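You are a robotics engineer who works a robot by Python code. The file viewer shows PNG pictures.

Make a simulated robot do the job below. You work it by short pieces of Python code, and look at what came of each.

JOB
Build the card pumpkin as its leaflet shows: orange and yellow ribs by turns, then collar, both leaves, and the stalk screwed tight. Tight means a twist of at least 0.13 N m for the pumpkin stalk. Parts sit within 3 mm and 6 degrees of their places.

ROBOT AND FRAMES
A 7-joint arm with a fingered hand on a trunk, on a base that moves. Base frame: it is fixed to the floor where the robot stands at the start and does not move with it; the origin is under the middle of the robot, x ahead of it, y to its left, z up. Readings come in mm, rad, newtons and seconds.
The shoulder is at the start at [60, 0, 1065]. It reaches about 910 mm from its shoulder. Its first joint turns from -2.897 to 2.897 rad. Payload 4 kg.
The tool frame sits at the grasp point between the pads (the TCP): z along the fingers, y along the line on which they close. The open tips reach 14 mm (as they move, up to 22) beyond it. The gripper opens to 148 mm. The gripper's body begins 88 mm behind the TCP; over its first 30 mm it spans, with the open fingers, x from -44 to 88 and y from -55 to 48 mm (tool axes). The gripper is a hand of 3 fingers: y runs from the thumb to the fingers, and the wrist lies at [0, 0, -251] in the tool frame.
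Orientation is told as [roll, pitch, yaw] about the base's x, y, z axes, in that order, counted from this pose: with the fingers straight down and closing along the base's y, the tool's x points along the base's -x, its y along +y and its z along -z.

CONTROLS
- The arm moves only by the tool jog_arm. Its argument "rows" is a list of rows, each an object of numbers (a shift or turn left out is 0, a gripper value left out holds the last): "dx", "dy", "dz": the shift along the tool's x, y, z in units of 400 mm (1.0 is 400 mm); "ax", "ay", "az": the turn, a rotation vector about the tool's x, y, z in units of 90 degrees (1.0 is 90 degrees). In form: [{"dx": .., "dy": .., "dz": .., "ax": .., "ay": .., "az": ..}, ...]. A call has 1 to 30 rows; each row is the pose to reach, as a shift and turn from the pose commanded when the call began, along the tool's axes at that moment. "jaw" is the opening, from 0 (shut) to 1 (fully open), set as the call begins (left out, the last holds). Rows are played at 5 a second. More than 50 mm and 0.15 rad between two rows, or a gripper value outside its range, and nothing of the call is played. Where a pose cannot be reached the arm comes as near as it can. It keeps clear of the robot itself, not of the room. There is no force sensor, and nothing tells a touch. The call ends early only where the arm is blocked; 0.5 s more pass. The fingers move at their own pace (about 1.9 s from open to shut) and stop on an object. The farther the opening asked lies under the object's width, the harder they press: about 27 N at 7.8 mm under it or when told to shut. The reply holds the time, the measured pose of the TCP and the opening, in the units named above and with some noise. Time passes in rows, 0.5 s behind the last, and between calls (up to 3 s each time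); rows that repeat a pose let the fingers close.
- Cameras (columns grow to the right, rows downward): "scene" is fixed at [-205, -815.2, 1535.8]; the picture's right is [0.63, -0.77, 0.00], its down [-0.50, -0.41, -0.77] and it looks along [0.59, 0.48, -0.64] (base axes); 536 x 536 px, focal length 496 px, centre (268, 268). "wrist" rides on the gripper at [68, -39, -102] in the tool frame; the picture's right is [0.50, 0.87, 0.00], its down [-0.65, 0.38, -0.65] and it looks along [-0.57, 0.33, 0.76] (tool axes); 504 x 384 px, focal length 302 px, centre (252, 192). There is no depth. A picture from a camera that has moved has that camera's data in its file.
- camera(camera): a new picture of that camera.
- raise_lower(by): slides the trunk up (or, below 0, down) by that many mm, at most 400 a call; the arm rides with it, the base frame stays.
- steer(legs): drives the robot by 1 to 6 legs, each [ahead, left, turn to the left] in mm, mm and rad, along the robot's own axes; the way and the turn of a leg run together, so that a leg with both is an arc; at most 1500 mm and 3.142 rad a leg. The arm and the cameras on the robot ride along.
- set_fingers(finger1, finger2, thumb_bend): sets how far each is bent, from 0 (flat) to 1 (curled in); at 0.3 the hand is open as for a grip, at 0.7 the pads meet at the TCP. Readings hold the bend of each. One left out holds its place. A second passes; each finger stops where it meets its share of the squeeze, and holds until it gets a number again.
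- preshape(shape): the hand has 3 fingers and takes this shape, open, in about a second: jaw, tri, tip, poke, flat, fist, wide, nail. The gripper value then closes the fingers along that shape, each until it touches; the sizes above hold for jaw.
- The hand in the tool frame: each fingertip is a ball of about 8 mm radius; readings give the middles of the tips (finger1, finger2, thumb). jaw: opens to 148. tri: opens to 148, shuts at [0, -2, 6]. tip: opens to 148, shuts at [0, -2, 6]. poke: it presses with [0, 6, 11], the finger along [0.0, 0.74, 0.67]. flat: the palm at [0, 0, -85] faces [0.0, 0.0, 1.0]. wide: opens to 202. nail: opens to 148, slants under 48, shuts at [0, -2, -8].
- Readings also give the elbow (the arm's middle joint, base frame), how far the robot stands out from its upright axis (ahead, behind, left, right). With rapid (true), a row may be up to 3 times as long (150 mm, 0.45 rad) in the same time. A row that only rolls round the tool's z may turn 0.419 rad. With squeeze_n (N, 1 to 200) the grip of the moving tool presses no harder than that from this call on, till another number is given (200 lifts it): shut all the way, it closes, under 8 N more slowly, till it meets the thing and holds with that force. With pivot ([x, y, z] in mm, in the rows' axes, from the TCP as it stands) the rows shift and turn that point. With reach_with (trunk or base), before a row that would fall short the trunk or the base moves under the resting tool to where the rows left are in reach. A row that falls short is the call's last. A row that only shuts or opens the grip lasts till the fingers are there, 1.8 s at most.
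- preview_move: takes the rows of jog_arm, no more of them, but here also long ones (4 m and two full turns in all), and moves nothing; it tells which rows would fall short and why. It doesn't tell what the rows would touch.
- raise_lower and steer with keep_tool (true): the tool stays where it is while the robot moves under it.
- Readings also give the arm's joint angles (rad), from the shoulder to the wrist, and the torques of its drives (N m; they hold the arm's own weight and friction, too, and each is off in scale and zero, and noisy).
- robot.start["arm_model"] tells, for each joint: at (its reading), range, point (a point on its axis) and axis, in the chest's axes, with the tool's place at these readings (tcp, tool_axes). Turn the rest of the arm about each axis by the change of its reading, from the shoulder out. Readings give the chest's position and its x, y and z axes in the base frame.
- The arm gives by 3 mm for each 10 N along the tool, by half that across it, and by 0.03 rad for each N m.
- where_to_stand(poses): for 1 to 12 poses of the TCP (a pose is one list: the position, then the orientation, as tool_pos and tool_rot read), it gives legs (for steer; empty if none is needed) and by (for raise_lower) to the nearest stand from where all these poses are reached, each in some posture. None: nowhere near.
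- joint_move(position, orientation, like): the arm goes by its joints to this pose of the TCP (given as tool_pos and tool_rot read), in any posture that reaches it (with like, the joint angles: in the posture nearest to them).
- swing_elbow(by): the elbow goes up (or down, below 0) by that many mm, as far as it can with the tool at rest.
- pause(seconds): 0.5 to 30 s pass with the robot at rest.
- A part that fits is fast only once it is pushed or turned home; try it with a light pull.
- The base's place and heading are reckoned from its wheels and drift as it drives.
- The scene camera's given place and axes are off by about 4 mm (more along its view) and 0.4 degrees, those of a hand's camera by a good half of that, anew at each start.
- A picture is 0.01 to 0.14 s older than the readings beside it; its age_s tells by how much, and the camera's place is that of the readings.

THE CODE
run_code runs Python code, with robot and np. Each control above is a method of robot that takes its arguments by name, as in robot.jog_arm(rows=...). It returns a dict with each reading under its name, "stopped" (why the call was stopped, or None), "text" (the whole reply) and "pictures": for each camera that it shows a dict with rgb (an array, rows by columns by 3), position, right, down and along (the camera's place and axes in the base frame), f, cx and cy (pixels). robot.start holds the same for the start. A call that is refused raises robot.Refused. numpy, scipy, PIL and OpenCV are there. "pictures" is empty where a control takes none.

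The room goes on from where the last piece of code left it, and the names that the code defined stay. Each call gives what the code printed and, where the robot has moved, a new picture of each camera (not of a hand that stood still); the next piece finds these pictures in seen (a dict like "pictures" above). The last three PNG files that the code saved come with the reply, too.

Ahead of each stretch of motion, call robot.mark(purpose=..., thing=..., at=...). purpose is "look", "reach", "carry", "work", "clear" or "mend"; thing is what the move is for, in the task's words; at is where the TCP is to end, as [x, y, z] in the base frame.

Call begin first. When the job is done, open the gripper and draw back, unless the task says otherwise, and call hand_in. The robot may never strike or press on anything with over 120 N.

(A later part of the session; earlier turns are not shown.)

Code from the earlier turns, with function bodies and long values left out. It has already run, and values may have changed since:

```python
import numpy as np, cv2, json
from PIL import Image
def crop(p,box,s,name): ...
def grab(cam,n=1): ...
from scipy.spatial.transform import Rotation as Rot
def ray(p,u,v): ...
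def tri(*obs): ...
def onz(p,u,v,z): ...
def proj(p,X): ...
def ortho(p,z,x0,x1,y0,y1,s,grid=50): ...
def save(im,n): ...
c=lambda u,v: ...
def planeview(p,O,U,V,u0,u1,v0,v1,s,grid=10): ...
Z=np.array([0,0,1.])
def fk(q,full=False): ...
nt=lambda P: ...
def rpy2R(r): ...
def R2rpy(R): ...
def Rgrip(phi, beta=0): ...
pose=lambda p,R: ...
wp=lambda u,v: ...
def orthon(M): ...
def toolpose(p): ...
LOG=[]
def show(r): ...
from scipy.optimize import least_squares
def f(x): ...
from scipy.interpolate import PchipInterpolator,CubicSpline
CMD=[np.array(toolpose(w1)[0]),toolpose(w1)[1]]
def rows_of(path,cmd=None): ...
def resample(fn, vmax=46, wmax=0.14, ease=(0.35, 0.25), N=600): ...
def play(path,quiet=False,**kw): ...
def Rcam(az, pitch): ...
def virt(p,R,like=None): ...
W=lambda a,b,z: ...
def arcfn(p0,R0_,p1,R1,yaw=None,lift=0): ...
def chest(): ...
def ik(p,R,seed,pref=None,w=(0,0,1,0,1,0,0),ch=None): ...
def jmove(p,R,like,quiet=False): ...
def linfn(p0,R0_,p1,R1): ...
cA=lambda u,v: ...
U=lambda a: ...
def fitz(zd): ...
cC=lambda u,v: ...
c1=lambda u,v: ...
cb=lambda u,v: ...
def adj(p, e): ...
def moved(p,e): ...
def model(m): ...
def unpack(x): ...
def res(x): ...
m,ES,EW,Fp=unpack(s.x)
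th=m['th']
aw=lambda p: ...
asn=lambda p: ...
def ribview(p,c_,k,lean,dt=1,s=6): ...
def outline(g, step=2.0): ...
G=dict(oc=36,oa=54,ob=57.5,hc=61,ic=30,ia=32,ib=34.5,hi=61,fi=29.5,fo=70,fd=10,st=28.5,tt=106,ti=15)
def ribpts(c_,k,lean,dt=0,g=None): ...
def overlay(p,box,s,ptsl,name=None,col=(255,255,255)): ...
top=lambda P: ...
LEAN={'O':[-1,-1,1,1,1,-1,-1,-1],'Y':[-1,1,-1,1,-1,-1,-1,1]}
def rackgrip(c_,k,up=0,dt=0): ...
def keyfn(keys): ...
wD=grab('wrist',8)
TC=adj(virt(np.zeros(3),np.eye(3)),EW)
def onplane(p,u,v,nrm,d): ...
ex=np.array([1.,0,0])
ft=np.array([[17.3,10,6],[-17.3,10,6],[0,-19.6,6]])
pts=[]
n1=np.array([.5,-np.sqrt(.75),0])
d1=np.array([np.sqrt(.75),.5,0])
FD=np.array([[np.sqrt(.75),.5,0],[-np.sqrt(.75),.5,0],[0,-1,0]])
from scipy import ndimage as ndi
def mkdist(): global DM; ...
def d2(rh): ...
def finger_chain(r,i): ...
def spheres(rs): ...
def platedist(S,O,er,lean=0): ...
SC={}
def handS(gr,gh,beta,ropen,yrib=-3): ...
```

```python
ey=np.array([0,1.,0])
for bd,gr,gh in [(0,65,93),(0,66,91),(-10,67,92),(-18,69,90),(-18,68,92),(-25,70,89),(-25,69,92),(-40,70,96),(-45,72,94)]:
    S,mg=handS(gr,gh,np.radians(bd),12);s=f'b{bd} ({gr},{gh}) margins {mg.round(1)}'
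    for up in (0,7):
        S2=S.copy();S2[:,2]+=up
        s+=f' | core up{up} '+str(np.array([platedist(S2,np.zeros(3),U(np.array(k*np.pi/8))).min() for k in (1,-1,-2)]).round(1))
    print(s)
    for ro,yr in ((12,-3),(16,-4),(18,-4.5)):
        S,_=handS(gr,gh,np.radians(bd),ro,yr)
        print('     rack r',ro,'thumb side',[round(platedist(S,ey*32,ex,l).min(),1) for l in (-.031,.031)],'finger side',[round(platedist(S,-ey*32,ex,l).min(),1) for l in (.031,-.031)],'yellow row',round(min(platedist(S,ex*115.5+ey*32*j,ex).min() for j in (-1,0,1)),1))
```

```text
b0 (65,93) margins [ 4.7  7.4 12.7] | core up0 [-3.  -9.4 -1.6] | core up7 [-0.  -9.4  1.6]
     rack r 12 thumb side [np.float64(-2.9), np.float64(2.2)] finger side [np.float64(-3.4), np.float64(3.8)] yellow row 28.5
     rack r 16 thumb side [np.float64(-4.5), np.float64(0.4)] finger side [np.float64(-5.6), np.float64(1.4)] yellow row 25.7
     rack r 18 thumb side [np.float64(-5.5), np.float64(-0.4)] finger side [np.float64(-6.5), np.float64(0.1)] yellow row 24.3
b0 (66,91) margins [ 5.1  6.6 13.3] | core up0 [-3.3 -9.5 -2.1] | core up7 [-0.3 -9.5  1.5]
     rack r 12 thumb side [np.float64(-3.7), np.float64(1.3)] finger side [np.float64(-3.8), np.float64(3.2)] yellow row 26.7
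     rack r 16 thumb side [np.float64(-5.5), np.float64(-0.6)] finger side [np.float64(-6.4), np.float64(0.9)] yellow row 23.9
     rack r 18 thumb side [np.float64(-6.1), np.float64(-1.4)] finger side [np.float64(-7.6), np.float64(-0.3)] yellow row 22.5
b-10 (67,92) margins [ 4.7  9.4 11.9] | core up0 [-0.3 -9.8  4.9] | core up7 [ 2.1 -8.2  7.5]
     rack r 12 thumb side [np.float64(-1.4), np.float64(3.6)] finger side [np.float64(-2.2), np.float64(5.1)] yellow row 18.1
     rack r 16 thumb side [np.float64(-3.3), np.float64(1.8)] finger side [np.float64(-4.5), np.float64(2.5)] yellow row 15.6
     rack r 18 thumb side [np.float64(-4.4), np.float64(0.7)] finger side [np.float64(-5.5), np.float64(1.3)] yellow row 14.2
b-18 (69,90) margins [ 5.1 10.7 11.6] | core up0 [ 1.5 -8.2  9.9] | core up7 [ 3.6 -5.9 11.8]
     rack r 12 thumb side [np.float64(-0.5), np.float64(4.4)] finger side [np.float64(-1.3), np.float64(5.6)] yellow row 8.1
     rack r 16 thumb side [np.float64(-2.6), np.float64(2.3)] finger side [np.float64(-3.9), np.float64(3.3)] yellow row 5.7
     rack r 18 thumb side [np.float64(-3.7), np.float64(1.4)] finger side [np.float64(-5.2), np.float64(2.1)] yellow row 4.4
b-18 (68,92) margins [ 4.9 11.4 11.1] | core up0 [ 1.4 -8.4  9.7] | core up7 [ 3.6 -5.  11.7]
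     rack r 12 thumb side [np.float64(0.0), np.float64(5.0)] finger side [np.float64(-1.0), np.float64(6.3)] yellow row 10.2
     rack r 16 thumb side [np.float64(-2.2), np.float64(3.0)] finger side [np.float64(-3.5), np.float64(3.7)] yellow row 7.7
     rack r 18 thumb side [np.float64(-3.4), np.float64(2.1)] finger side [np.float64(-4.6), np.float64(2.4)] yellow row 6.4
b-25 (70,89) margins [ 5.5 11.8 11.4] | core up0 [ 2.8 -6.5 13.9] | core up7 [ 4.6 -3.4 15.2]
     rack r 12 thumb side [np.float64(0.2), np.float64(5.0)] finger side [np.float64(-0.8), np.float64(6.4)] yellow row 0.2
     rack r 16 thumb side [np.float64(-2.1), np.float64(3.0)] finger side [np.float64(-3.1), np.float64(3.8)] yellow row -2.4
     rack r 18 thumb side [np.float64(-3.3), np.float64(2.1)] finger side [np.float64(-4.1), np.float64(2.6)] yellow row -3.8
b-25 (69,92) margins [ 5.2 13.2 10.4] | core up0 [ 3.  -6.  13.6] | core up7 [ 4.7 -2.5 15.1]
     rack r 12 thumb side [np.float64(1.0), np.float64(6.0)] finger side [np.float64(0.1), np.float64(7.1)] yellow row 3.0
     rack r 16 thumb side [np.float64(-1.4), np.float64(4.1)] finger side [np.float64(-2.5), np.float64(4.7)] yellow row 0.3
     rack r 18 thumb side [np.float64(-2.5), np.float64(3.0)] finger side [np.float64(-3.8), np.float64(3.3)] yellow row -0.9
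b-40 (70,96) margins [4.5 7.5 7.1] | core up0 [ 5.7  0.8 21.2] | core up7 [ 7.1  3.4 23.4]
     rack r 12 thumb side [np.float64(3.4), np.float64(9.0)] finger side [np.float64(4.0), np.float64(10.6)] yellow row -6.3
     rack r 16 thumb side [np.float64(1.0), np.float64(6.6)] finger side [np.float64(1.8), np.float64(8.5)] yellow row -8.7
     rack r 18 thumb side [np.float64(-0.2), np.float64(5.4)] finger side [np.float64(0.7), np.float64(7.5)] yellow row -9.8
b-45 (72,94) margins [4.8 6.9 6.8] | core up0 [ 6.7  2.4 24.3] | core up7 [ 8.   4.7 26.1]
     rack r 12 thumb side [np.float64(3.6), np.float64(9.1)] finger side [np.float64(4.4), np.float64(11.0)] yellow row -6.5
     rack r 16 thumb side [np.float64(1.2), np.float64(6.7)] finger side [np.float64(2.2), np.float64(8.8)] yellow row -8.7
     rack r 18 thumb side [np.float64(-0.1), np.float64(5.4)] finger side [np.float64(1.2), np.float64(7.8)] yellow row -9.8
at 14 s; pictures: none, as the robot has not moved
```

```python
BETA=np.radians(-18);GR,GH=68.,91.5;TIP=np.array([0,-3.,6.])
def rackgrip(c_,k,up=0,dt=0,beta=None,g=None):
    gr,gh=g or (GR,GH)
    R=Rgrip(th,BETA if beta is None else beta);P=W(m['n'+c_]-50+gr,m['t0']-k*m['pitch']+dt,m['zr']+gh+up)
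    return P-R@TIP,R
k1=rackgrip('O',7,up=26,dt=-3.3-1.3);k2=rackgrip('O',7,up=8,dt=-3-1.3);k3=rackgrip('O',7,dt=-2)
path=resample(keyfn([tuple(CMD),k1,k2,k3]),vmax=25,ease=(.5,.2));print(len(path),[nt(p).round(1).tolist() for p,_ in path])
print(robot.preview_move(rows=rows_of(path))['text'])
r=play(path,jaw=18/148);print(r['fingertips'],r['bend'])
wE=grab('wrist',6)
overlay(aw(wE),(60,0,400,300),4,[ribpts('O',k,.031*LEAN['O'][k],1) for k in (6,7)],'a.png')
p,R=toolpose(wE);print(p-CMD[0],Rot.from_matrix(R@CMD[1].T).as_rotvec()*1000)
```

```text
8 [[410.1, -601.5, 972.3], [412.3, -602.9, 967.9], [414.0, -603.7, 960.0], [415.0, -604.2, 949.3], [415.4, -604.3, 939.3], [415.4, -604.1, 926.0], [415.4, -603.3, 916.7], [415.4, -601.7, 912.3]]
every row is in reach
fingertips at the last pose, as now bent (base frame): [[202.0, -720.0, 901.0], [171.0, -709.0, 912.0], [196.0, -687.0, 907.0]]
t 15.5 stopped None pos [191.2, -705.6, 912.4] rot [0.001, -0.316, 2.805] w 17.7 q [0.468, 1.162, -0.932, 0.864, 0.559, 1.55, 0.463] chest [-50.6, -142.9, 1064.0]
[[14.3, 7.1, 6.1], [-14.0, 7.6, 5.3], [-0.5, -17.3, 6.6]] [0.65, 0.65, 0.66]
[-0.84  0.63 -0.28] [-1.83  1.88  2.24]
at 16 s; pictures: scene, wrist, a.png
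```

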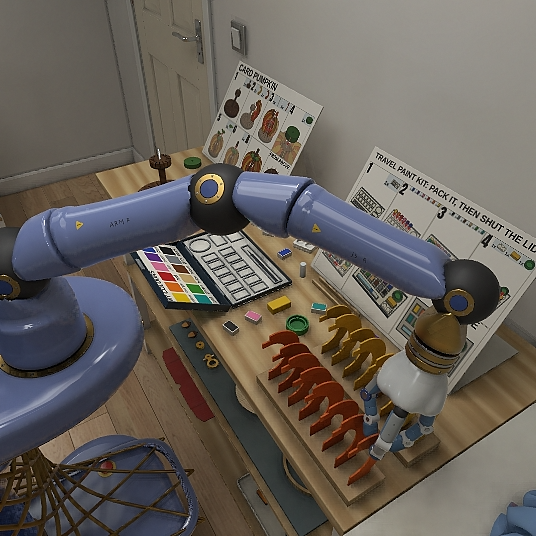

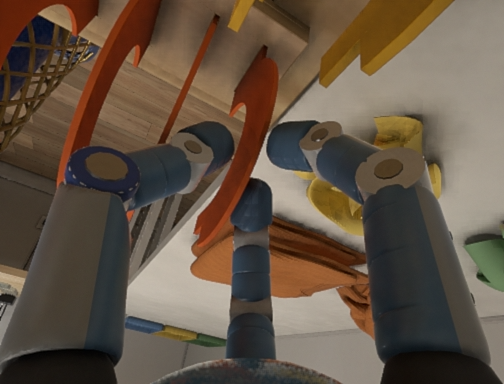

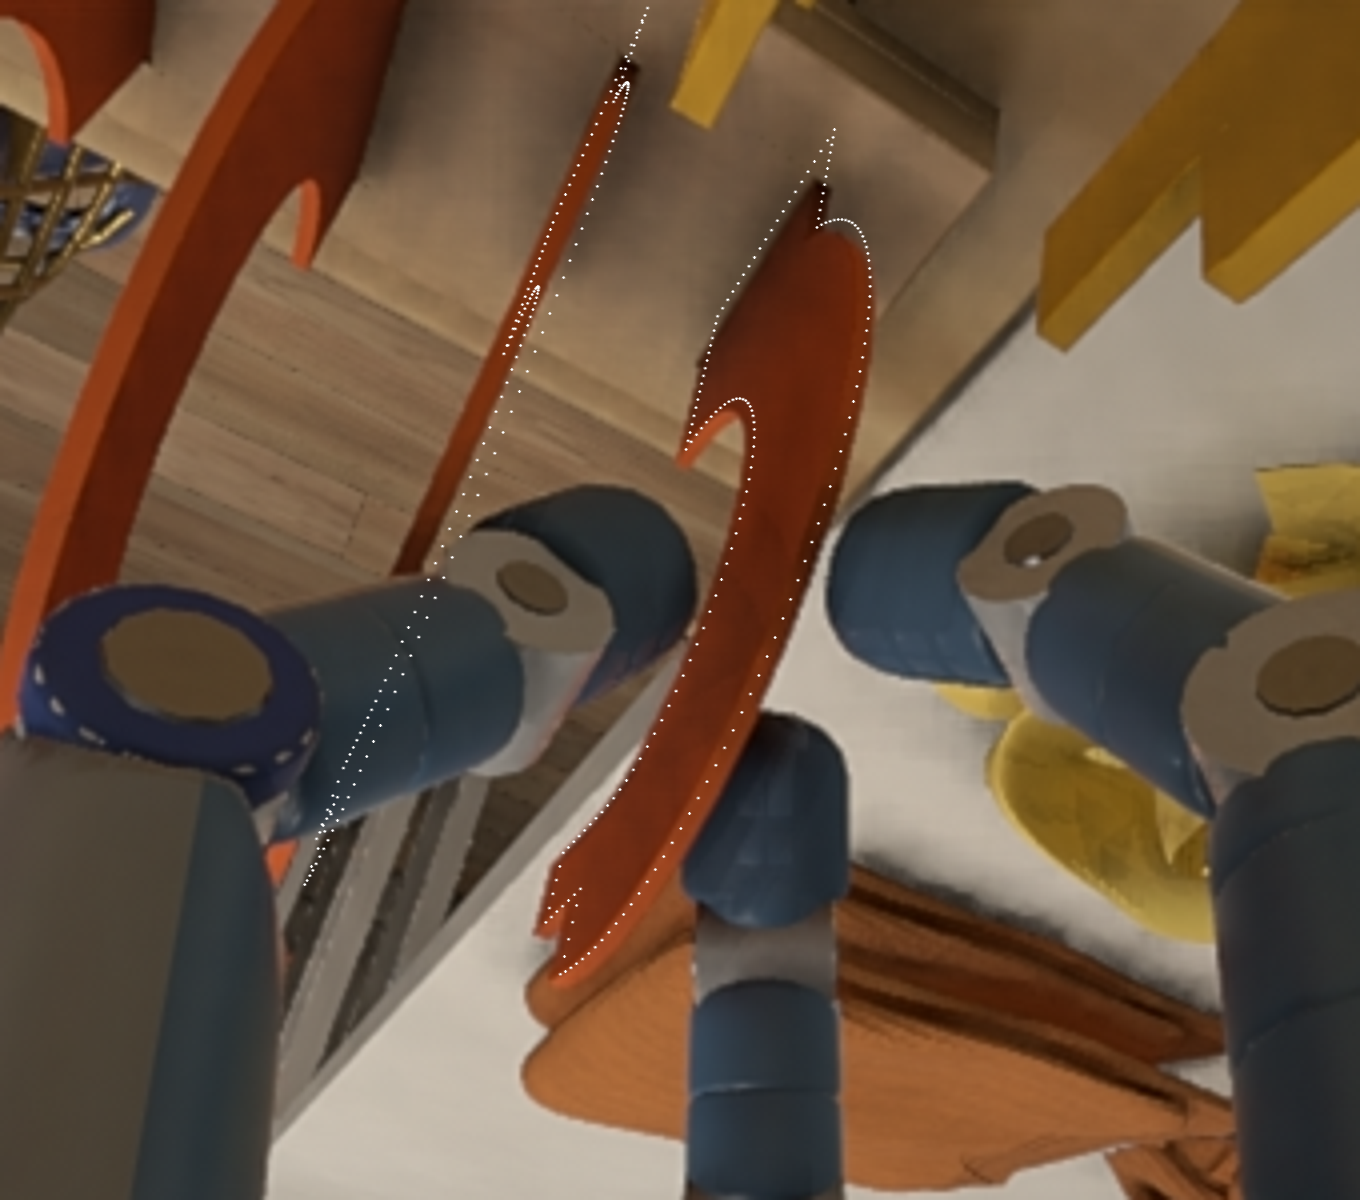

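```python
k=rackgrip('O',7,dt=-0.3)
r=play([k,k,k],jaw=0,squeeze_n=20);print(r['fingertips'],r['bend'])
wF=grab('wrist',8)
overlay(aw(wF),(150,20,330,270),5,[ribpts('O',7,0,1)],'a.png')
p,R=toolpose(wF);print(p-CMD[0],Rot.from_matrix(R@CMD[1].T).as_rotvec()*1000)
```

```text
t 16.6 stopped None pos [192.5, -702.9, 912.2] rot [0.001, -0.315, 2.802] w 3.5 q [0.461, 1.157, -0.934, 0.876, 0.557, 1.545, 0.463] chest [-50.8, -143.0, 1064.0]
[[6.2, 3.7, 6.7], [-8.9, 5.9, 5.9], [0.4, -10.8, 6.0]] [0.69, 0.68, 0.68]
[-0.1   0.03 -1.33] [-1.15  0.53  3.75]
at 17 s; pictures: scene, wrist, a.png
```

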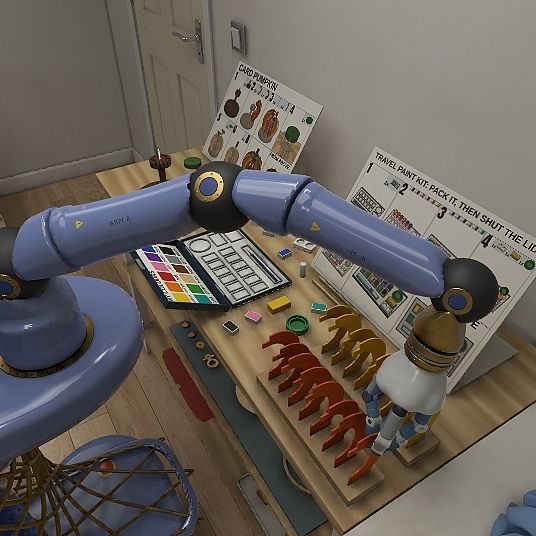

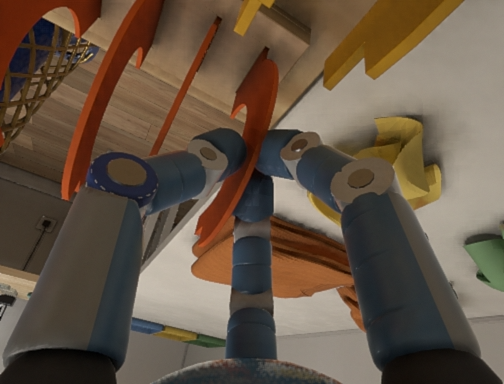

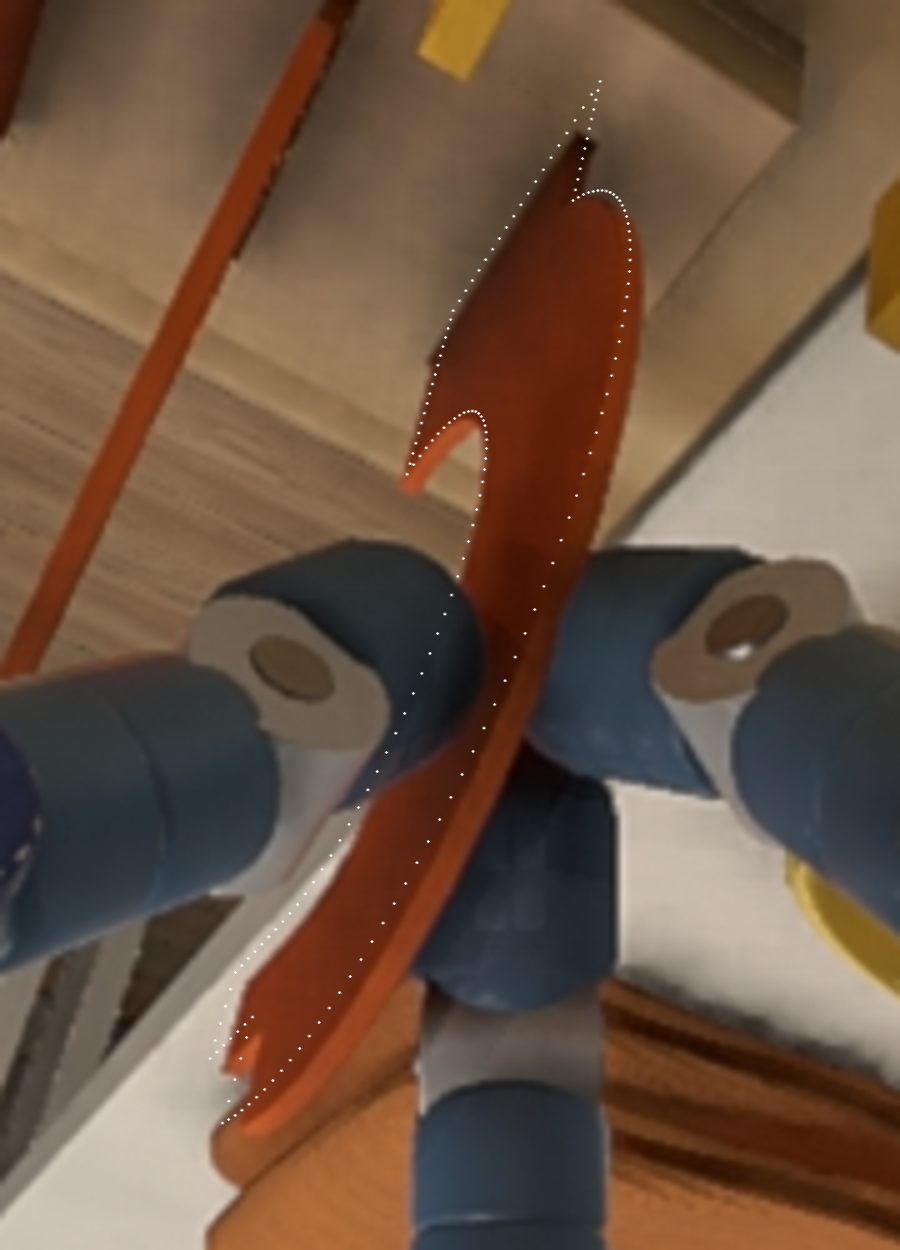

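```python
robot.mark(purpose='carry',thing='orange rib',at=[530.,70.,915.])
r=robot.raise_lower(by=70);show(r);print(r['fingertips'],r['bend'],r['trunk travel left (down, up)'])
CMD[0]=CMD[0]+Z*70
wG=grab('wrist',12)
p,R=toolpose(wG);print(p-CMD[0],Rot.from_matrix(R@CMD[1].T).as_rotvec()*1000)
overlay(aw(wG),(160,0,330,260),5,[ribpts('O',7,0,1)+Z*70],'a.png');crop(wG,(160,0,330,260),5,'b.png')
```

```text
t 18.1 stopped None pos [191.9, -703.2, 980.5] rot [0.001, -0.315, 2.804] w 3.3 q [0.459, 1.161, -0.934, 0.878, 0.56, 1.541, 0.463] chest [-49.9, -143.7, 1134.2]
[[5.2, 4.4, 5.3], [-6.2, 4.2, 4.7], [-0.4, -7.9, 5.0]] [0.71, 0.71, 0.69] [-570.0, 20.0]
[-0.2   0.58 -1.9 ] [-0.72  1.78  2.53]
at 18 s; pictures: scene, wrist, a.png, b.png
```

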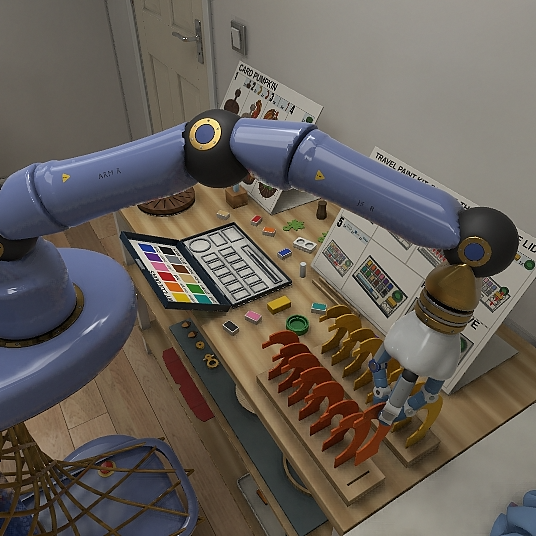

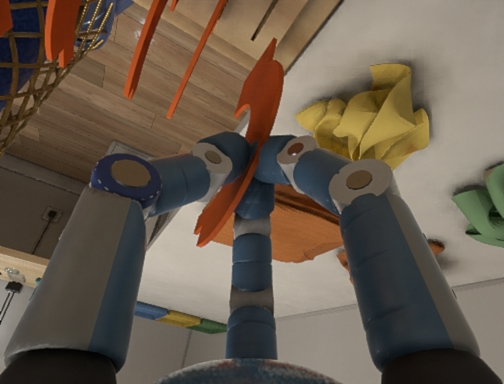

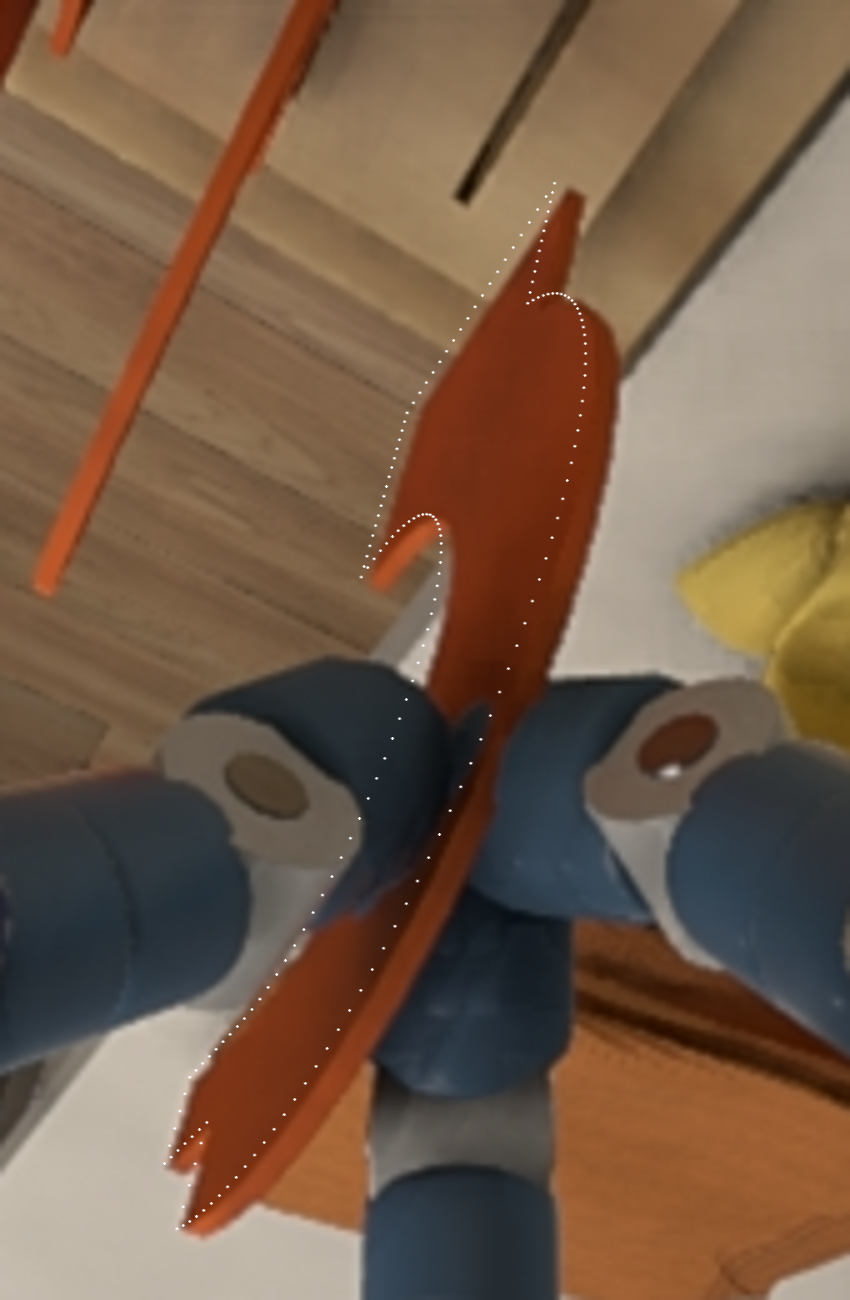

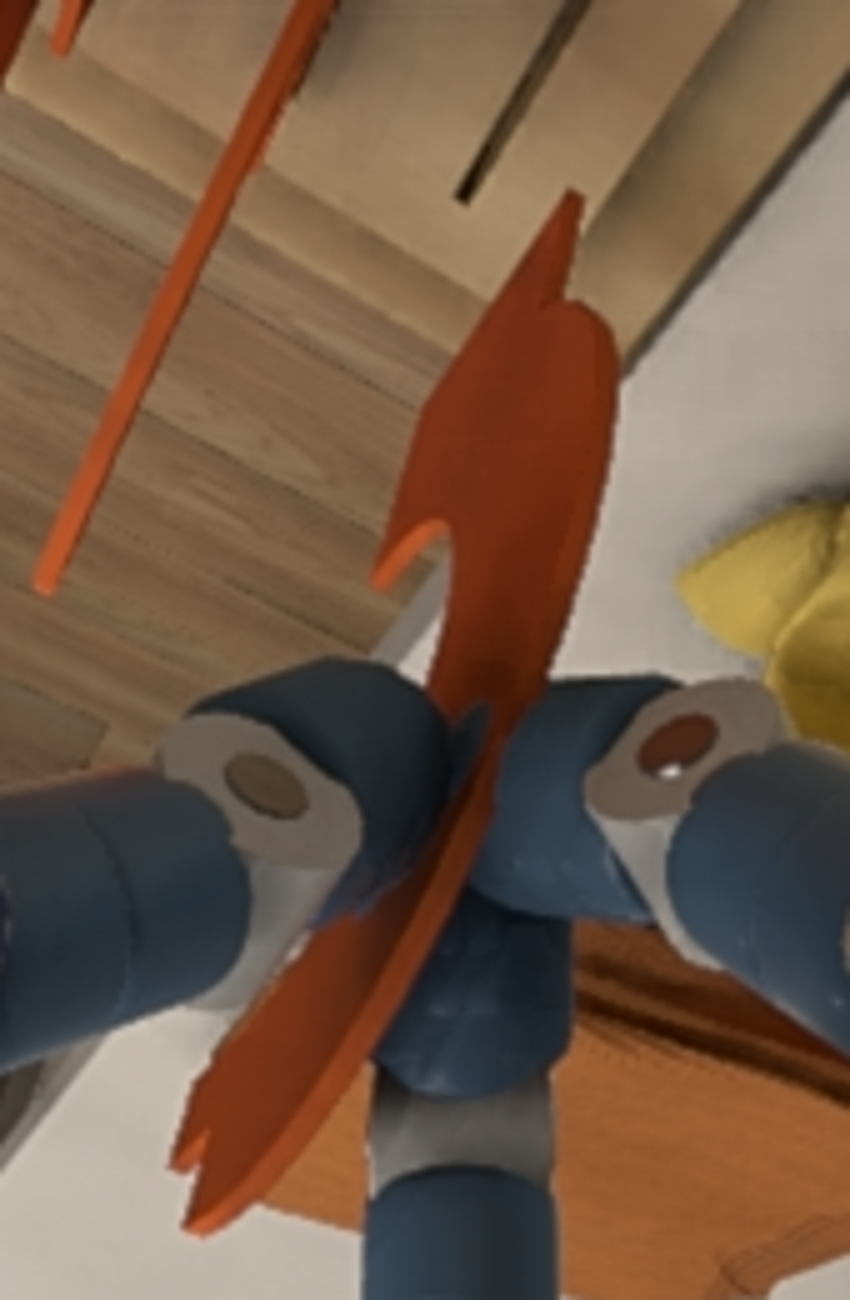

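```python
def segs(g):
    oe=lambda a:np.stack([g['oc']+g['oa']*np.cos(a),g['hc']+g['ob']*np.sin(a)],-1)
    ie=lambda a:np.stack([g['ic']+g['ia']*np.cos(a),g['hi']+g['ib']*np.sin(a)],-1)
    a0=-np.arccos((g['fo']-g['oc'])/g['oa']);a1=np.arccos((g['st']-g['oc'])/g['oa']);a2=-np.arccos(np.clip((g['fi']-g['ic'])/g['ia'],-1,1))
    L=lambda a,b,k:np.array(a,float)+(np.array(b,float)-np.array(a,float))*np.linspace(0,1,k+1)[:,None]
    tb=g['hi']+g['ib']
    return [L((g['fi'],-g['fd']),(g['fo'],-g['fd']),26),L((g['fo'],-g['fd']),oe(a0),14),oe(np.linspace(a0,a1,90)),L(oe(a1),(g['st'],g['tt']),7),L((g['st'],g['tt']),(g['ti'],g['tt']),8),
      L((g['ti'],g['tt']),(g['ti'],tb),7),L((g['ti'],tb),ie(np.pi/2),9),ie(np.linspace(np.pi/2,a2,56)),L(ie(a2),(g['fi'],-g['fd']),22)]
def samples(g):
    S=segs(g);P=np.vstack([(s[1:]+s[:-1])/2 for s in S]);T=np.vstack([np.diff(s,axis=0) for s in S]);T/=np.linalg.norm(T,axis=1)[:,None]
    return P,T,np.concatenate([[i]*(len(s)-1) for i,s in enumerate(S)])
G['T']=2.0;G['fd']=10.5
# a rib pose is (O,M): columns of M = outward, sideways (Z x outward), up
def rib3(O,M,rh,side,g): return O+rh[:,:1]*M[:,0]+rh[:,1:]*M[:,2]+np.reshape(side,(-1,1))*g['T']/2*M[:,1]
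def ribmask(p,O,M,g,s=4,hmin=None):
    P=np.vstack([x[:-1] for x in segs(g)])
    if hmin is not None: P=np.c_[P[:,0],np.maximum(P[:,1],hmin)]
    A,B=[np.round((proj(p,rib3(O,M,P,np.full(len(P),sd),g))*s-.5)*8).astype(np.int32) for sd in (1,-1)]
    h,w=p['rgb'].shape[:2];im=np.zeros((h*s,w*s),np.uint8)
    cv2.fillPoly(im,[A],1,shift=3);cv2.fillPoly(im,[B],1,shift=3)
    for i in range(len(P)): cv2.fillConvexPoly(im,np.array([A[i-1],A[i],B[i],B[i-1]]),1,shift=3)
    return im
def look(M_,uv,s=4):
    i=np.clip((uv[:,1]*s).astype(int),0,M_.shape[0]-1);j=np.clip((uv[:,0]*s).astype(int),0,M_.shape[1]-1);return M_[i,j]
def prof(img,uv,nr,ts):
    q=(uv[:,None,:]+ts[None,:,None]*nr[:,None,:]-.5).astype(np.float32)
    return cv2.remap(img.astype(np.float32),q[...,0],q[...,1],cv2.INTER_CUBIC,borderMode=cv2.BORDER_REPLICATE)
def fingermask(img):
    f=img.astype(float);return (f[...,2]>f[...,0]*1.08+2)
def chroma(c): return (c[...,0]-c[...,2])/(c.sum(-1)+25)
def edgefind(img,uv,nr,rng=2.5,hw=2.0):
    ts=np.arange(-rng-hw-.5,rng+hw+.51,.25);pr=prof(img,uv,nr,ts);k=int(hw*4)
    out=np.full(len(uv),np.nan);con=np.zeros(len(uv));ci=np.zeros((len(uv),3));co=ci.copy()
    feat=np.concatenate([pr*.5,chroma(pr)[...,None]*150],-1)
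    gr=np.linalg.norm(feat[:,4:]-feat[:,:-4],axis=2);tc=ts[2:-2]
    for i in range(len(uv)):
        j=np.argmax(gr[i]*np.exp(-(tc/(1.3*rng))**2)*(np.abs(tc)<=rng))+2
        a=pr[i,j-k-1:j-k+2].mean(0);b=pr[i,j+k-1:j+k+2].mean(0);d=b-a;ci[i]=a;co[i]=b;con[i]=np.linalg.norm(d)
        if con[i]<8: continue
        f=(pr[i,j-k:j+k+1]-a)@d/(d@d)-.5
        z=np.where((f[:-1]<0)&(f[1:]>=0))[0]
        if len(z):
            z=z[np.argmin(np.abs(z-k))];out[i]=ts[j-k+z]+.25*f[z]/(f[z]-f[z+1])
    return out,con,ci,co
def ribedges(p,O,M,g,rng=2.5,hmin=None,block=None):
    P,T,sid=samples(g);Nn=np.c_[T[:,1],-T[:,0]]
    mid=rib3(O,M,P,np.zeros(len(P)),g);N3=Nn[:,:1]*M[:,0]+Nn[:,1:]*M[:,2];T3=T[:,:1]*M[:,0]+T[:,1:]*M[:,2]
    near=np.sign((p['position']-O)@M[:,1]);side=np.where(((p['position']-mid)*N3).sum(1)>0,-near,near)
    X=rib3(O,M,P,side,g);uv=proj(p,X);tt=proj(p,X+T3*.1)-uv;ln=np.linalg.norm(tt,axis=1);tt/=ln[:,None];nr=np.c_[tt[:,1],-tt[:,0]]
    nr*=np.sign(((proj(p,X+N3*.1)-uv)*nr).sum(1))[:,None]
    mk=ribmask(p,O,M,g,hmin=hmin);h,w=p['rgb'].shape[:2]
    ok=(look(mk,uv+nr*1)==0)&(look(mk,uv+nr*3.2)==0)&(look(mk,uv-nr*2)==1)&(uv[:,0]>4)&(uv[:,0]<w-4)&(uv[:,1]>4)&(uv[:,1]<h-4)
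    ok&=(look(mk,uv-nr*1+tt*1.2)==1)&(look(mk,uv-nr*1-tt*1.2)==1)
    if hmin is not None: ok&=P[:,1]>hmin+2
    if block is not None: ok&=(look(block,uv,1)==0)
    off,con,ci,co=edgefind(p['rgb'],uv,nr,rng)
    ok&=np.isfinite(off)&(chroma(ci)>.33)
    i=np.where(ok)[0]
    return dict(i=i,side=side[i],uv=uv[i]+nr[i]*off[i,None],nr=nr[i],w=np.minimum(1,con[i]/30)*np.minimum(1,np.sqrt(ln[i]*10)),sid=sid[i],off=off[i],ci=ci[i],co=co[i])
def edgeres(p,O,M,g,E,P=None):
    if P is None: P=samples(g)[0]
    return ((proj(p,rib3(O,M,P[E['i']],E['side'],g))-E['uv'])*E['nr']).sum(1)
def perturb(O,M,x,piv=(68.,91.5)):
    # x: shifts (outward, sideways, up) and turns about these axes, at the grip
    c0=O+piv[0]*M[:,0]+piv[1]*M[:,2];R=Rot.from_rotvec(M@x[3:6]).as_matrix()
    return c0+M@x[:3]+R@(O-c0),R@M
def nominal(beta,gr,gh,y=-1.8):
    R=Rgrip(0.,beta);M=R.T;return np.array([0,y,6.])-M@np.array([gr,0,gh]),M
HB=np.zeros((384,504),np.uint8)
cv2.fillPoly(HB,[np.array([(0,384),(0,150),(185,140),(226,128),(243,135),(254,142),(262,134),(300,130),(504,130),(504,384),(232,384),(232,222),(250,185),(254,160),(236,184),(222,188),(214,200),(150,230),(140,384)])],1)
def toolcam(p):
    q=adj(virt(np.zeros(3),np.eye(3)),EW);q['rgb']=p['rgb'];return q
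def fitheld(p,beta=None,g2=None,x0=None,name=None,hmin=None):
    g2=g2 or (GR,GH);q=toolcam(p);O0,M0=nominal(BETA if beta is None else beta,*g2);x=np.zeros(6) if x0 is None else x0.copy();P=samples(G)[0]
    for rng in (5,3,2,1.5):
        E=ribedges(q,*perturb(O0,M0,x,g2),G,rng,hmin=hmin,block=HB)
        f=lambda x:np.r_[edgeres(q,*perturb(O0,M0,x,g2),G,E,P)*E['w']/.25,x/np.array([2,2,2,.05,.02,.05])]
        s=least_squares(f,x,loss='cauchy',f_scale=1.5 if rng<3 else 4,x_scale=[1,1,1,.01,.01,.01]);x=s.x
    O,M=perturb(O0,M0,x,g2);rr=edgeres(q,O,M,G,E,P)
    if name:
        drawedges(q,(160,10,310,260),5,[(E,rr)],name)
    return x,O,M,E,rr
def drawedges(q,box,s,Es,name=None):
    im=np.array(Image.fromarray(q['rgb']).crop(box).resize(((box[2]-box[0])*s,(box[3]-box[1])*s),Image.BICUBIC))
    for E,rr in Es:
        for uv,nr,r_ in zip(E['uv'],E['nr'],rr):
            a=(uv+nr*r_-box[:2])*s;cv2.circle(im,tuple(np.round(a*8-4).astype(int).tolist()),8,(0,255,0) if abs(r_)<.3 else (0,255,255) if abs(r_)<.7 else (255,0,255),-1,cv2.LINE_AA,3)
    if name: save(im,name)
    return im
xG,O,M,E,rr=fitheld(wG,name='a.png');print(xG[:3],xG[3:]*1e3,len(rr),rr.std())
for k in range(9):
    if (E['sid']==k).any(): print(k,rr[E['sid']==k].round(1))
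```

```text
[ 0.12 -0.13  3.68] [ -2.59 -28.11  -9.96] 173 0.5012804203550533
0 [ 0.1  0.1  0.1  0.1  0.1  0.1  0.1  0.1  0.   0.1  0.1 -0.1 -0.   0.   0.   0.1  0.   0.1 -0.  -0.  -0.  -0.1  0.1  0.1 -0.1]
1 [ 0.2  0.1  0.3  0.5  0.1  0.1 -0.1 -0.1  0.1 -0.   0.1]
2 [-0.  -0.2 -0.4 -0.6 -0.1 -0.  -0.  -0.1 -0.2 -0.3 -0.2 -0.  -0.1  0.1 -0.1 -0.1 -0.9 -0.   0.2  0.  -0.   0.4  0.2  0.1  0.1  0.1  0.4  0.2  0.2  0.2  0.4  0.   0.2
  0.4  0.   0.2  0.2 -0.4 -0.3 -0.4 -0.4 -0.4 -0.4 -0.4 -0.3 -0.3 -0.2 -0.3 -0.4 -0.2 -0.1 -0.2 -0.2 -0.3 -0.3 -0.2 -0.1 -0.2 -0.1 -0.5  0.3  0.5  0.5  0.7  0.7  1.
  1.1  1.3]
3 [-0.1 -0.1 -0.1]
5 [-0.1 -0.3 -0.2 -0.   0.1 -0.3 -0.1]
6 [-0.3 -0.2 -0.3 -0.5 -1.6 -2.1 -2.3 -1.9 -1.1]
7 [-0.6 -1.2 -1.4 -0.9 -0.2 -0.1 -0.1  0.1  0.4 -0.1  0.2  0.  -0.1  0.  -0.  -0.1 -0.1 -0.1  1.2  2.1 -0.9 -0.8 -0.8 -0.8 -0.8 -0.7 -1.  -0.7 -0.7]
8 [ 0.1  0.2 -0.1  0.3  0.  -0.2 -0.1 -0.1  0.1 -0.1 -0.  -0.2  0.1 -0.   0.2 -0.   0.   0.1  0.   0.2  0.3]
at 18 s; pictures: a.png
```

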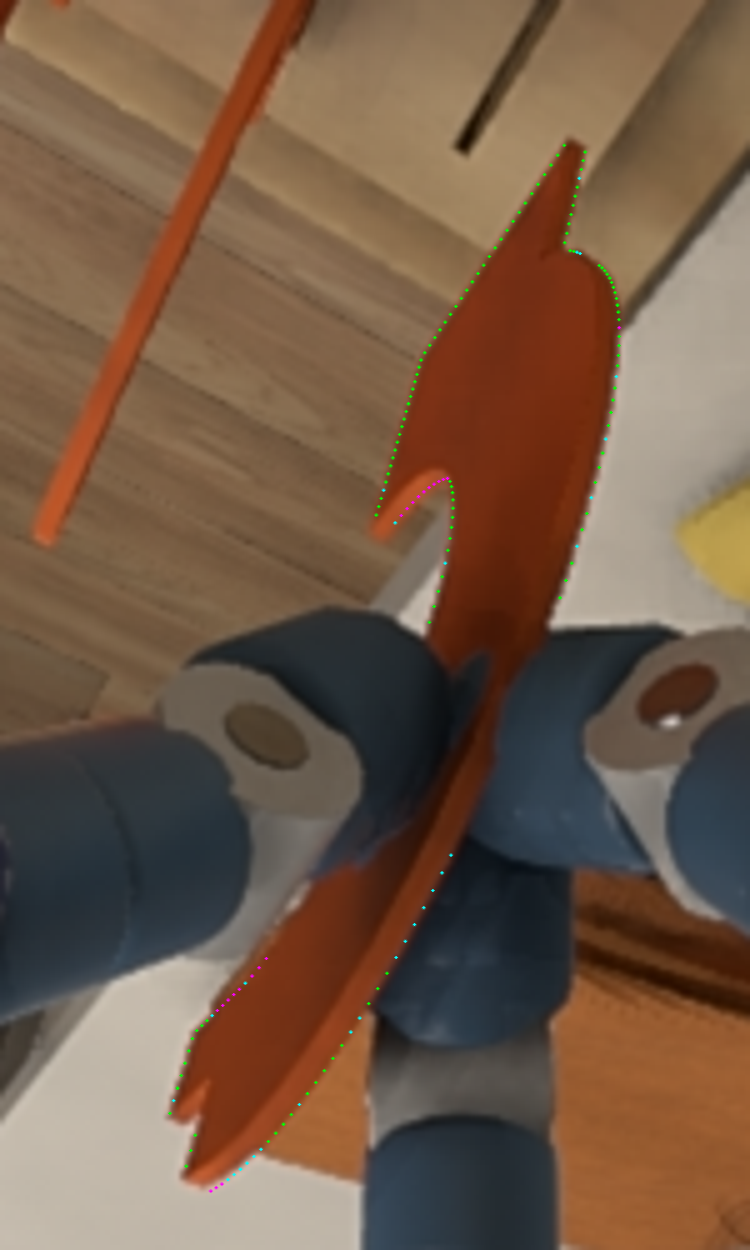

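```python
TIP=np.array([0,-1.8,6.])
def slotphi(d):  # azimuth of the slot nearest to d degrees in the table frame
    a=th+np.radians(d);return m['ph']+np.round((a-m['ph'])/(np.pi/8))*np.pi/8
def slotgrip(phi,up=0,out=0,beta=None,g=None):
    gr,gh=g or (GR,GH);R=Rgrip(phi,BETA if beta is None else beta)
    return np.array([m['cx'],m['cy'],m['zd']+gh+up])+(gr+out)*U(np.array(phi))-R@TIP,R
def yawfn(keys):
    # keys: (TCP, phi unwrapped, beta)
    K=np.array([np.r_[k[0],k[1],k[2]] for k in keys])
    d=np.maximum(np.linalg.norm(np.diff(K[:,:3],axis=0),axis=1),300*np.linalg.norm(np.diff(K[:,3:],axis=0),axis=1))**.8;s=np.r_[0,np.cumsum(d)];s/=s[-1]
    sp=PchipInterpolator(s,K)
    def fn(x):
        k=sp(x);return k[:3],Rgrip(k[3],k[4])
    return fn
phi=slotphi(268);print(np.degrees(phi-th))
ph1=phi-0.5
pE=slotgrip(ph1,up=62,out=22)[0]
keys=[(CMD[0],th,BETA),(W(400,-590,1052),th+.15,BETA),(W(385,-400,1068),th+1.15,BETA),(W(395,-50,1050),th+2.9,BETA),(W(400,150,1015),ph1-.35,BETA),(pE,ph1,BETA)]
path=resample(yawfn(keys),vmax=48,wmax=.147,ease=(.5,.4));print(len(path))
print([nt(p).round().tolist() for p,_ in path])
print(robot.preview_move(rows=rows_of(path[:30]))['text'])
```

```text
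268.1890422158254
31
[[411.0, -600.0, 1005.0], [401.0, -592.0, 1049.0], [396.0, -573.0, 1057.0], [394.0, -548.0, 1061.0], [391.0, -520.0, 1064.0], [389.0, -491.0, 1066.0], [388.0, -461.0, 1067.0], [386.0, -432.0, 1068.0], [385.0, -403.0, 1068.0], [384.0, -375.0, 1068.0], [384.0, -347.0, 1067.0], [384.0, -319.0, 1067.0], [385.0, -291.0, 1066.0], [386.0, -262.0, 1064.0], [387.0, -234.0, 1063.0], [388.0, -205.0, 1061.0], [390.0, -176.0, 1059.0], [391.0, -147.0, 1058.0], [392.0, -118.0, 1055.0], [394.0, -88.0, 1053.0], [395.0, -59.0, 1051.0], [395.0, -29.0, 1048.0], [396.0, 1.0, 1044.0], [396.0, 32.0, 1040.0], [397.0, 62.0, 1035.0], [397.0, 93.0, 1029.0], [398.0, 125.0, 1021.0], [401.0, 158.0, 1013.0], [404.0, 192.0, 1000.0], [408.0, 220.0, 986.0], [410.0, 234.0, 978.0]]
would fall short: row 23, 24, 25, 26, 27, 28, 29, 30 (row 23: joint 6, 7 at its end (1 is at the shoulder); short by 4.0 mm and 0.82 rad; another posture of the arm reaches the last pose; with reach_with the robot looks for a place from which the rows are in reach)
fingertips at the last pose, as now bent (base frame): [[453.0, 73.0, 979.0], [461.0, 79.0, 983.0], [464.0, 66.0, 981.0]]
at 18 s; pictures: scene, wrist
```

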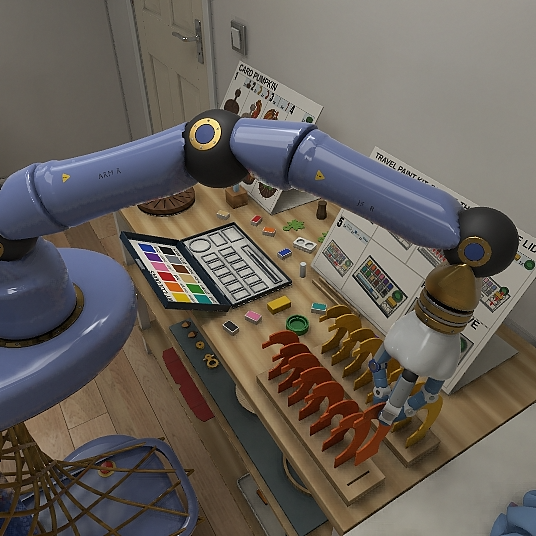

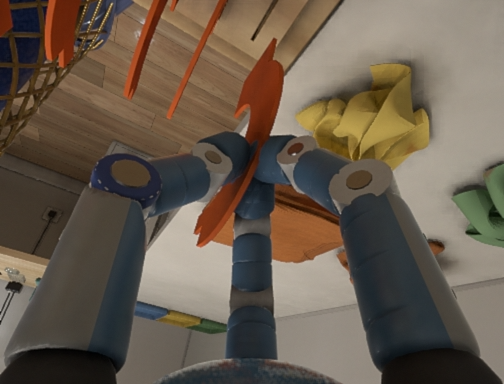

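```python
def simik(path,q=None,wts=None):
    q=np.array(LOG[-1]['joint angles'] if q is None else q,float);cp,cR=chest();out=[]
    for p,R in path:
        pc=cR.T@(p-cp);Rc=cR.T@R
        for it in range(25):
            a,b,pts,axs=fk(q,True);e=np.r_[(pc-a)/1000,Rot.from_matrix(Rc@b.T).as_rotvec()]
            if np.linalg.norm(e)<1e-5:break
            J=np.vstack([np.cross(axs,a-pts).T/1000,axs.T]);dq=J.T@np.linalg.solve(J@J.T+1e-5*np.eye(6),e)
            q=q+dq*min(1,.08/np.abs(dq).max())
        out.append(q.copy())
    return np.array(out)
print(simik(path)[::3])
def tryp(keys,**kw):
    path=resample(yawfn(keys),vmax=48,wmax=.147,ease=(.5,.4));txt=robot.preview_move(rows=rows_of(path[-30:]))['text'].split('\n')[0];Q=simik(path)
    print(len(path),txt,'| sim end',Q[-1],'max',np.abs(Q).max(0));return path
tryp([(CMD[0],th,BETA),(W(400,-590,1052),th+.15,BETA),(W(470,-400,1068),th+1.15,BETA),(W(560,-50,1060),th+2.9,BETA),(W(470,150,1025),ph1-.35,BETA),(pE,ph1,BETA)])
p2=slotgrip(phi,up=50,out=20)[0]
tryp([(CMD[0],th,BETA),(W(400,-590,1052),th,BETA),(W(420,-400,1068),th-.4,BETA),(W(450,-50,1060),th-1.1,BETA),(p2,phi-2*np.pi,BETA)])
qE,e=ik(*slotgrip(phi,up=50,out=20),[-.8,.7,0,1.2,0,1.2,-2.2]);print(qE,e)
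pL=W(400,-590,1055);qL=simik([(pL,CMD[1])])[-1];cp,cR=chest()
for s_ in np.linspace(0,1,9):
    a,b,pts,_=fk(qL+(qE-qL)*s_,True);print(nt(cR@a+cp),(cR@b)[:,2],'foot',nt(cR@(a+b@O)+cp))
```

```text
[[ 0.45  1.12 -0.95  0.89  0.54  1.56  0.42]
 [ 0.19  0.84 -0.99  1.31  0.37  1.36  0.06]
 [-0.16  0.57 -1.03  1.72  0.19  1.09 -0.15]
 [-0.54  0.31 -1.09  2.02 -0.04  0.91 -0.2 ]
 [-0.88  0.02 -1.09  2.21 -0.37  0.85 -0.1 ]
 [-1.03 -0.13 -0.93  2.32 -0.54  0.83 -0.12]
 [-1.17 -0.14 -0.84  2.36 -0.53  0.75 -0.3 ]
 [-1.32 -0.06 -0.82  2.33 -0.39  0.63 -0.64]
 [-1.35  0.11 -0.75  2.24 -0.05  0.52 -1.21]
 [-1.16  0.3  -0.48  2.07  0.28  0.51 -1.8 ]
 [-1.01  0.49 -0.27  1.86  0.41  0.53 -2.14]]
31 would fall short: row 22, 23, 24, 25, 26, 27, 28, 29, 30 (row 22: joint 7 at its end (1 is at the shoulder); short by 6.0 mm and 0.995 rad; another posture of the arm reaches the last pose; with reach_with the robot looks for a place from which the rows are in reach) | sim end [-0.74  0.48  0.07  1.86  0.08  0.49 -1.87] max [0.74 1.12 0.98 1.88 0.54 1.57 1.87]
21 every row is in reach | sim end [-1.42  1.03 -1.22  1.68  1.36  1.25  3.  ] max [1.42 1.12 1.37 1.85 1.36 1.63 3.  ]
[-0.5   0.62  0.2   1.68  0.21  0.66 -2.61] 0.00032275533776366
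[ 400. -590. 1055.] [-0.29  0.1  -0.95] foot [ 332.86 -587.9   959.6 ]
[ 467.22 -531.11 1028.15] [-0.22  0.07 -0.97] foot [ 411.83 -548.32  926.92]
[ 527.36 -453.07 1003.5 ] [-0.15  0.05 -0.99] foot [ 492.36 -483.15  896.34]
[ 574.52 -357.07  982.63] [-0.09  0.05 -0.99] foot [ 564.87 -389.22  870.89]
[ 602.95 -246.26  966.85] [-0.03  0.07 -1.  ] foot [ 617.58 -267.88  853.14]
[ 607.63 -125.69  957.1 ] [ 0.03  0.1  -0.99] foot [ 638.85 -125.97  844.69]
[584.97  -2.05 953.83] [ 0.07  0.15 -0.99] foot [620.13  24.44 845.78]
[533.35 116.78 957.04] [ 0.1   0.21 -0.97] foot [558.46 168.01 855.27]
[453.54 222.34 966.25] [ 0.11  0.29 -0.95] foot [457.75 289.37 870.86]
at 18 s; pictures: scene, wrist
```

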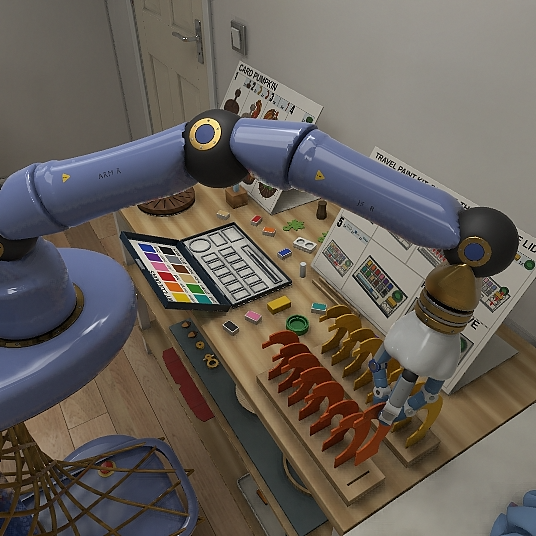

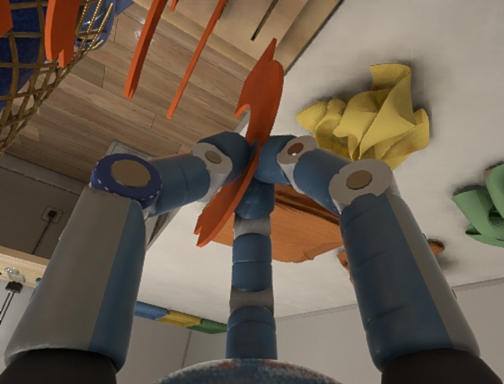

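```python
def rows_of(path,cmd=None):
    p0,R0_=cmd or CMD;rows=[];prev=np.zeros(3)
    for p,R in path:
        d=R0_.T@(p-p0)/400;a=Rot.from_matrix(R0_.T@R).as_rotvec();na=np.linalg.norm(a)
        if na>1e-6:
            b=a*(1-2*np.pi/na)
            if np.linalg.norm(b-prev)<np.linalg.norm(a-prev): a=b
        prev=a
        rows.append(dict(zip(['dx','dy','dz','ax','ay','az'],[float(x) for x in np.r_[d,a/(np.pi/2)]])))
    return rows
def check(path,verbose=True):
    txt=robot.preview_move(rows=rows_of(path))['text'].split('\n')[0];ok=txt.startswith('every row is in reach')
    if verbose or not ok: print(len(path),'rows:',txt,'| sim end',simik(path)[-1])
    return ok
ph1=phi-0.62;pE=slotgrip(ph1,up=62,out=22)[0]
keys=[(CMD[0],th,BETA),(W(402,-590,1054),th+.12,BETA),(W(420,-400,1068),th+1.1,BETA),(W(470,-50,1058),th+2.85,BETA),(W(425,160,1020),ph1-.33,BETA),(pE,ph1,BETA)]
path=resample(yawfn(keys),vmax=48,wmax=.147,ease=(.5,.4))
if len(path)<=30 and check(path):
    robot.mark(purpose='carry',thing='orange rib',at=slotgrip(phi)[0].tolist())
    r=play(path);print(r['fingertips'])
    wH=grab('wrist',12);xH,O,M,E,rr=fitheld(wH,name='a.png');print(xH[:3],xH[3:]*1e3,len(rr),rr.std())
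    crop(wH,(100,0,400,280),4,'b.png')
else: print(len(path))
```

```text
30 rows: every row is in reach | sim end [-0.91  0.47 -0.09  1.88  0.14  0.48 -1.76]
t 24.6 stopped None pos [457.3, 94.2, 977.6] rot [0.004, -0.316, 0.578] w 3.0 q [-0.874, 0.473, -0.042, 1.876, 0.099, 0.478, -1.726] chest [-50.1, -143.4, 1134.0]
[[5.2, 4.4, 5.3], [-5.6, 4.5, 4.4], [-0.4, -7.9, 5.0]]
[-0.42 -0.33  3.35] [-25.54 -38.02 -14.54] 177 0.41913598843624267
at 25 s; pictures: scene, wrist, a.png, b.png
```

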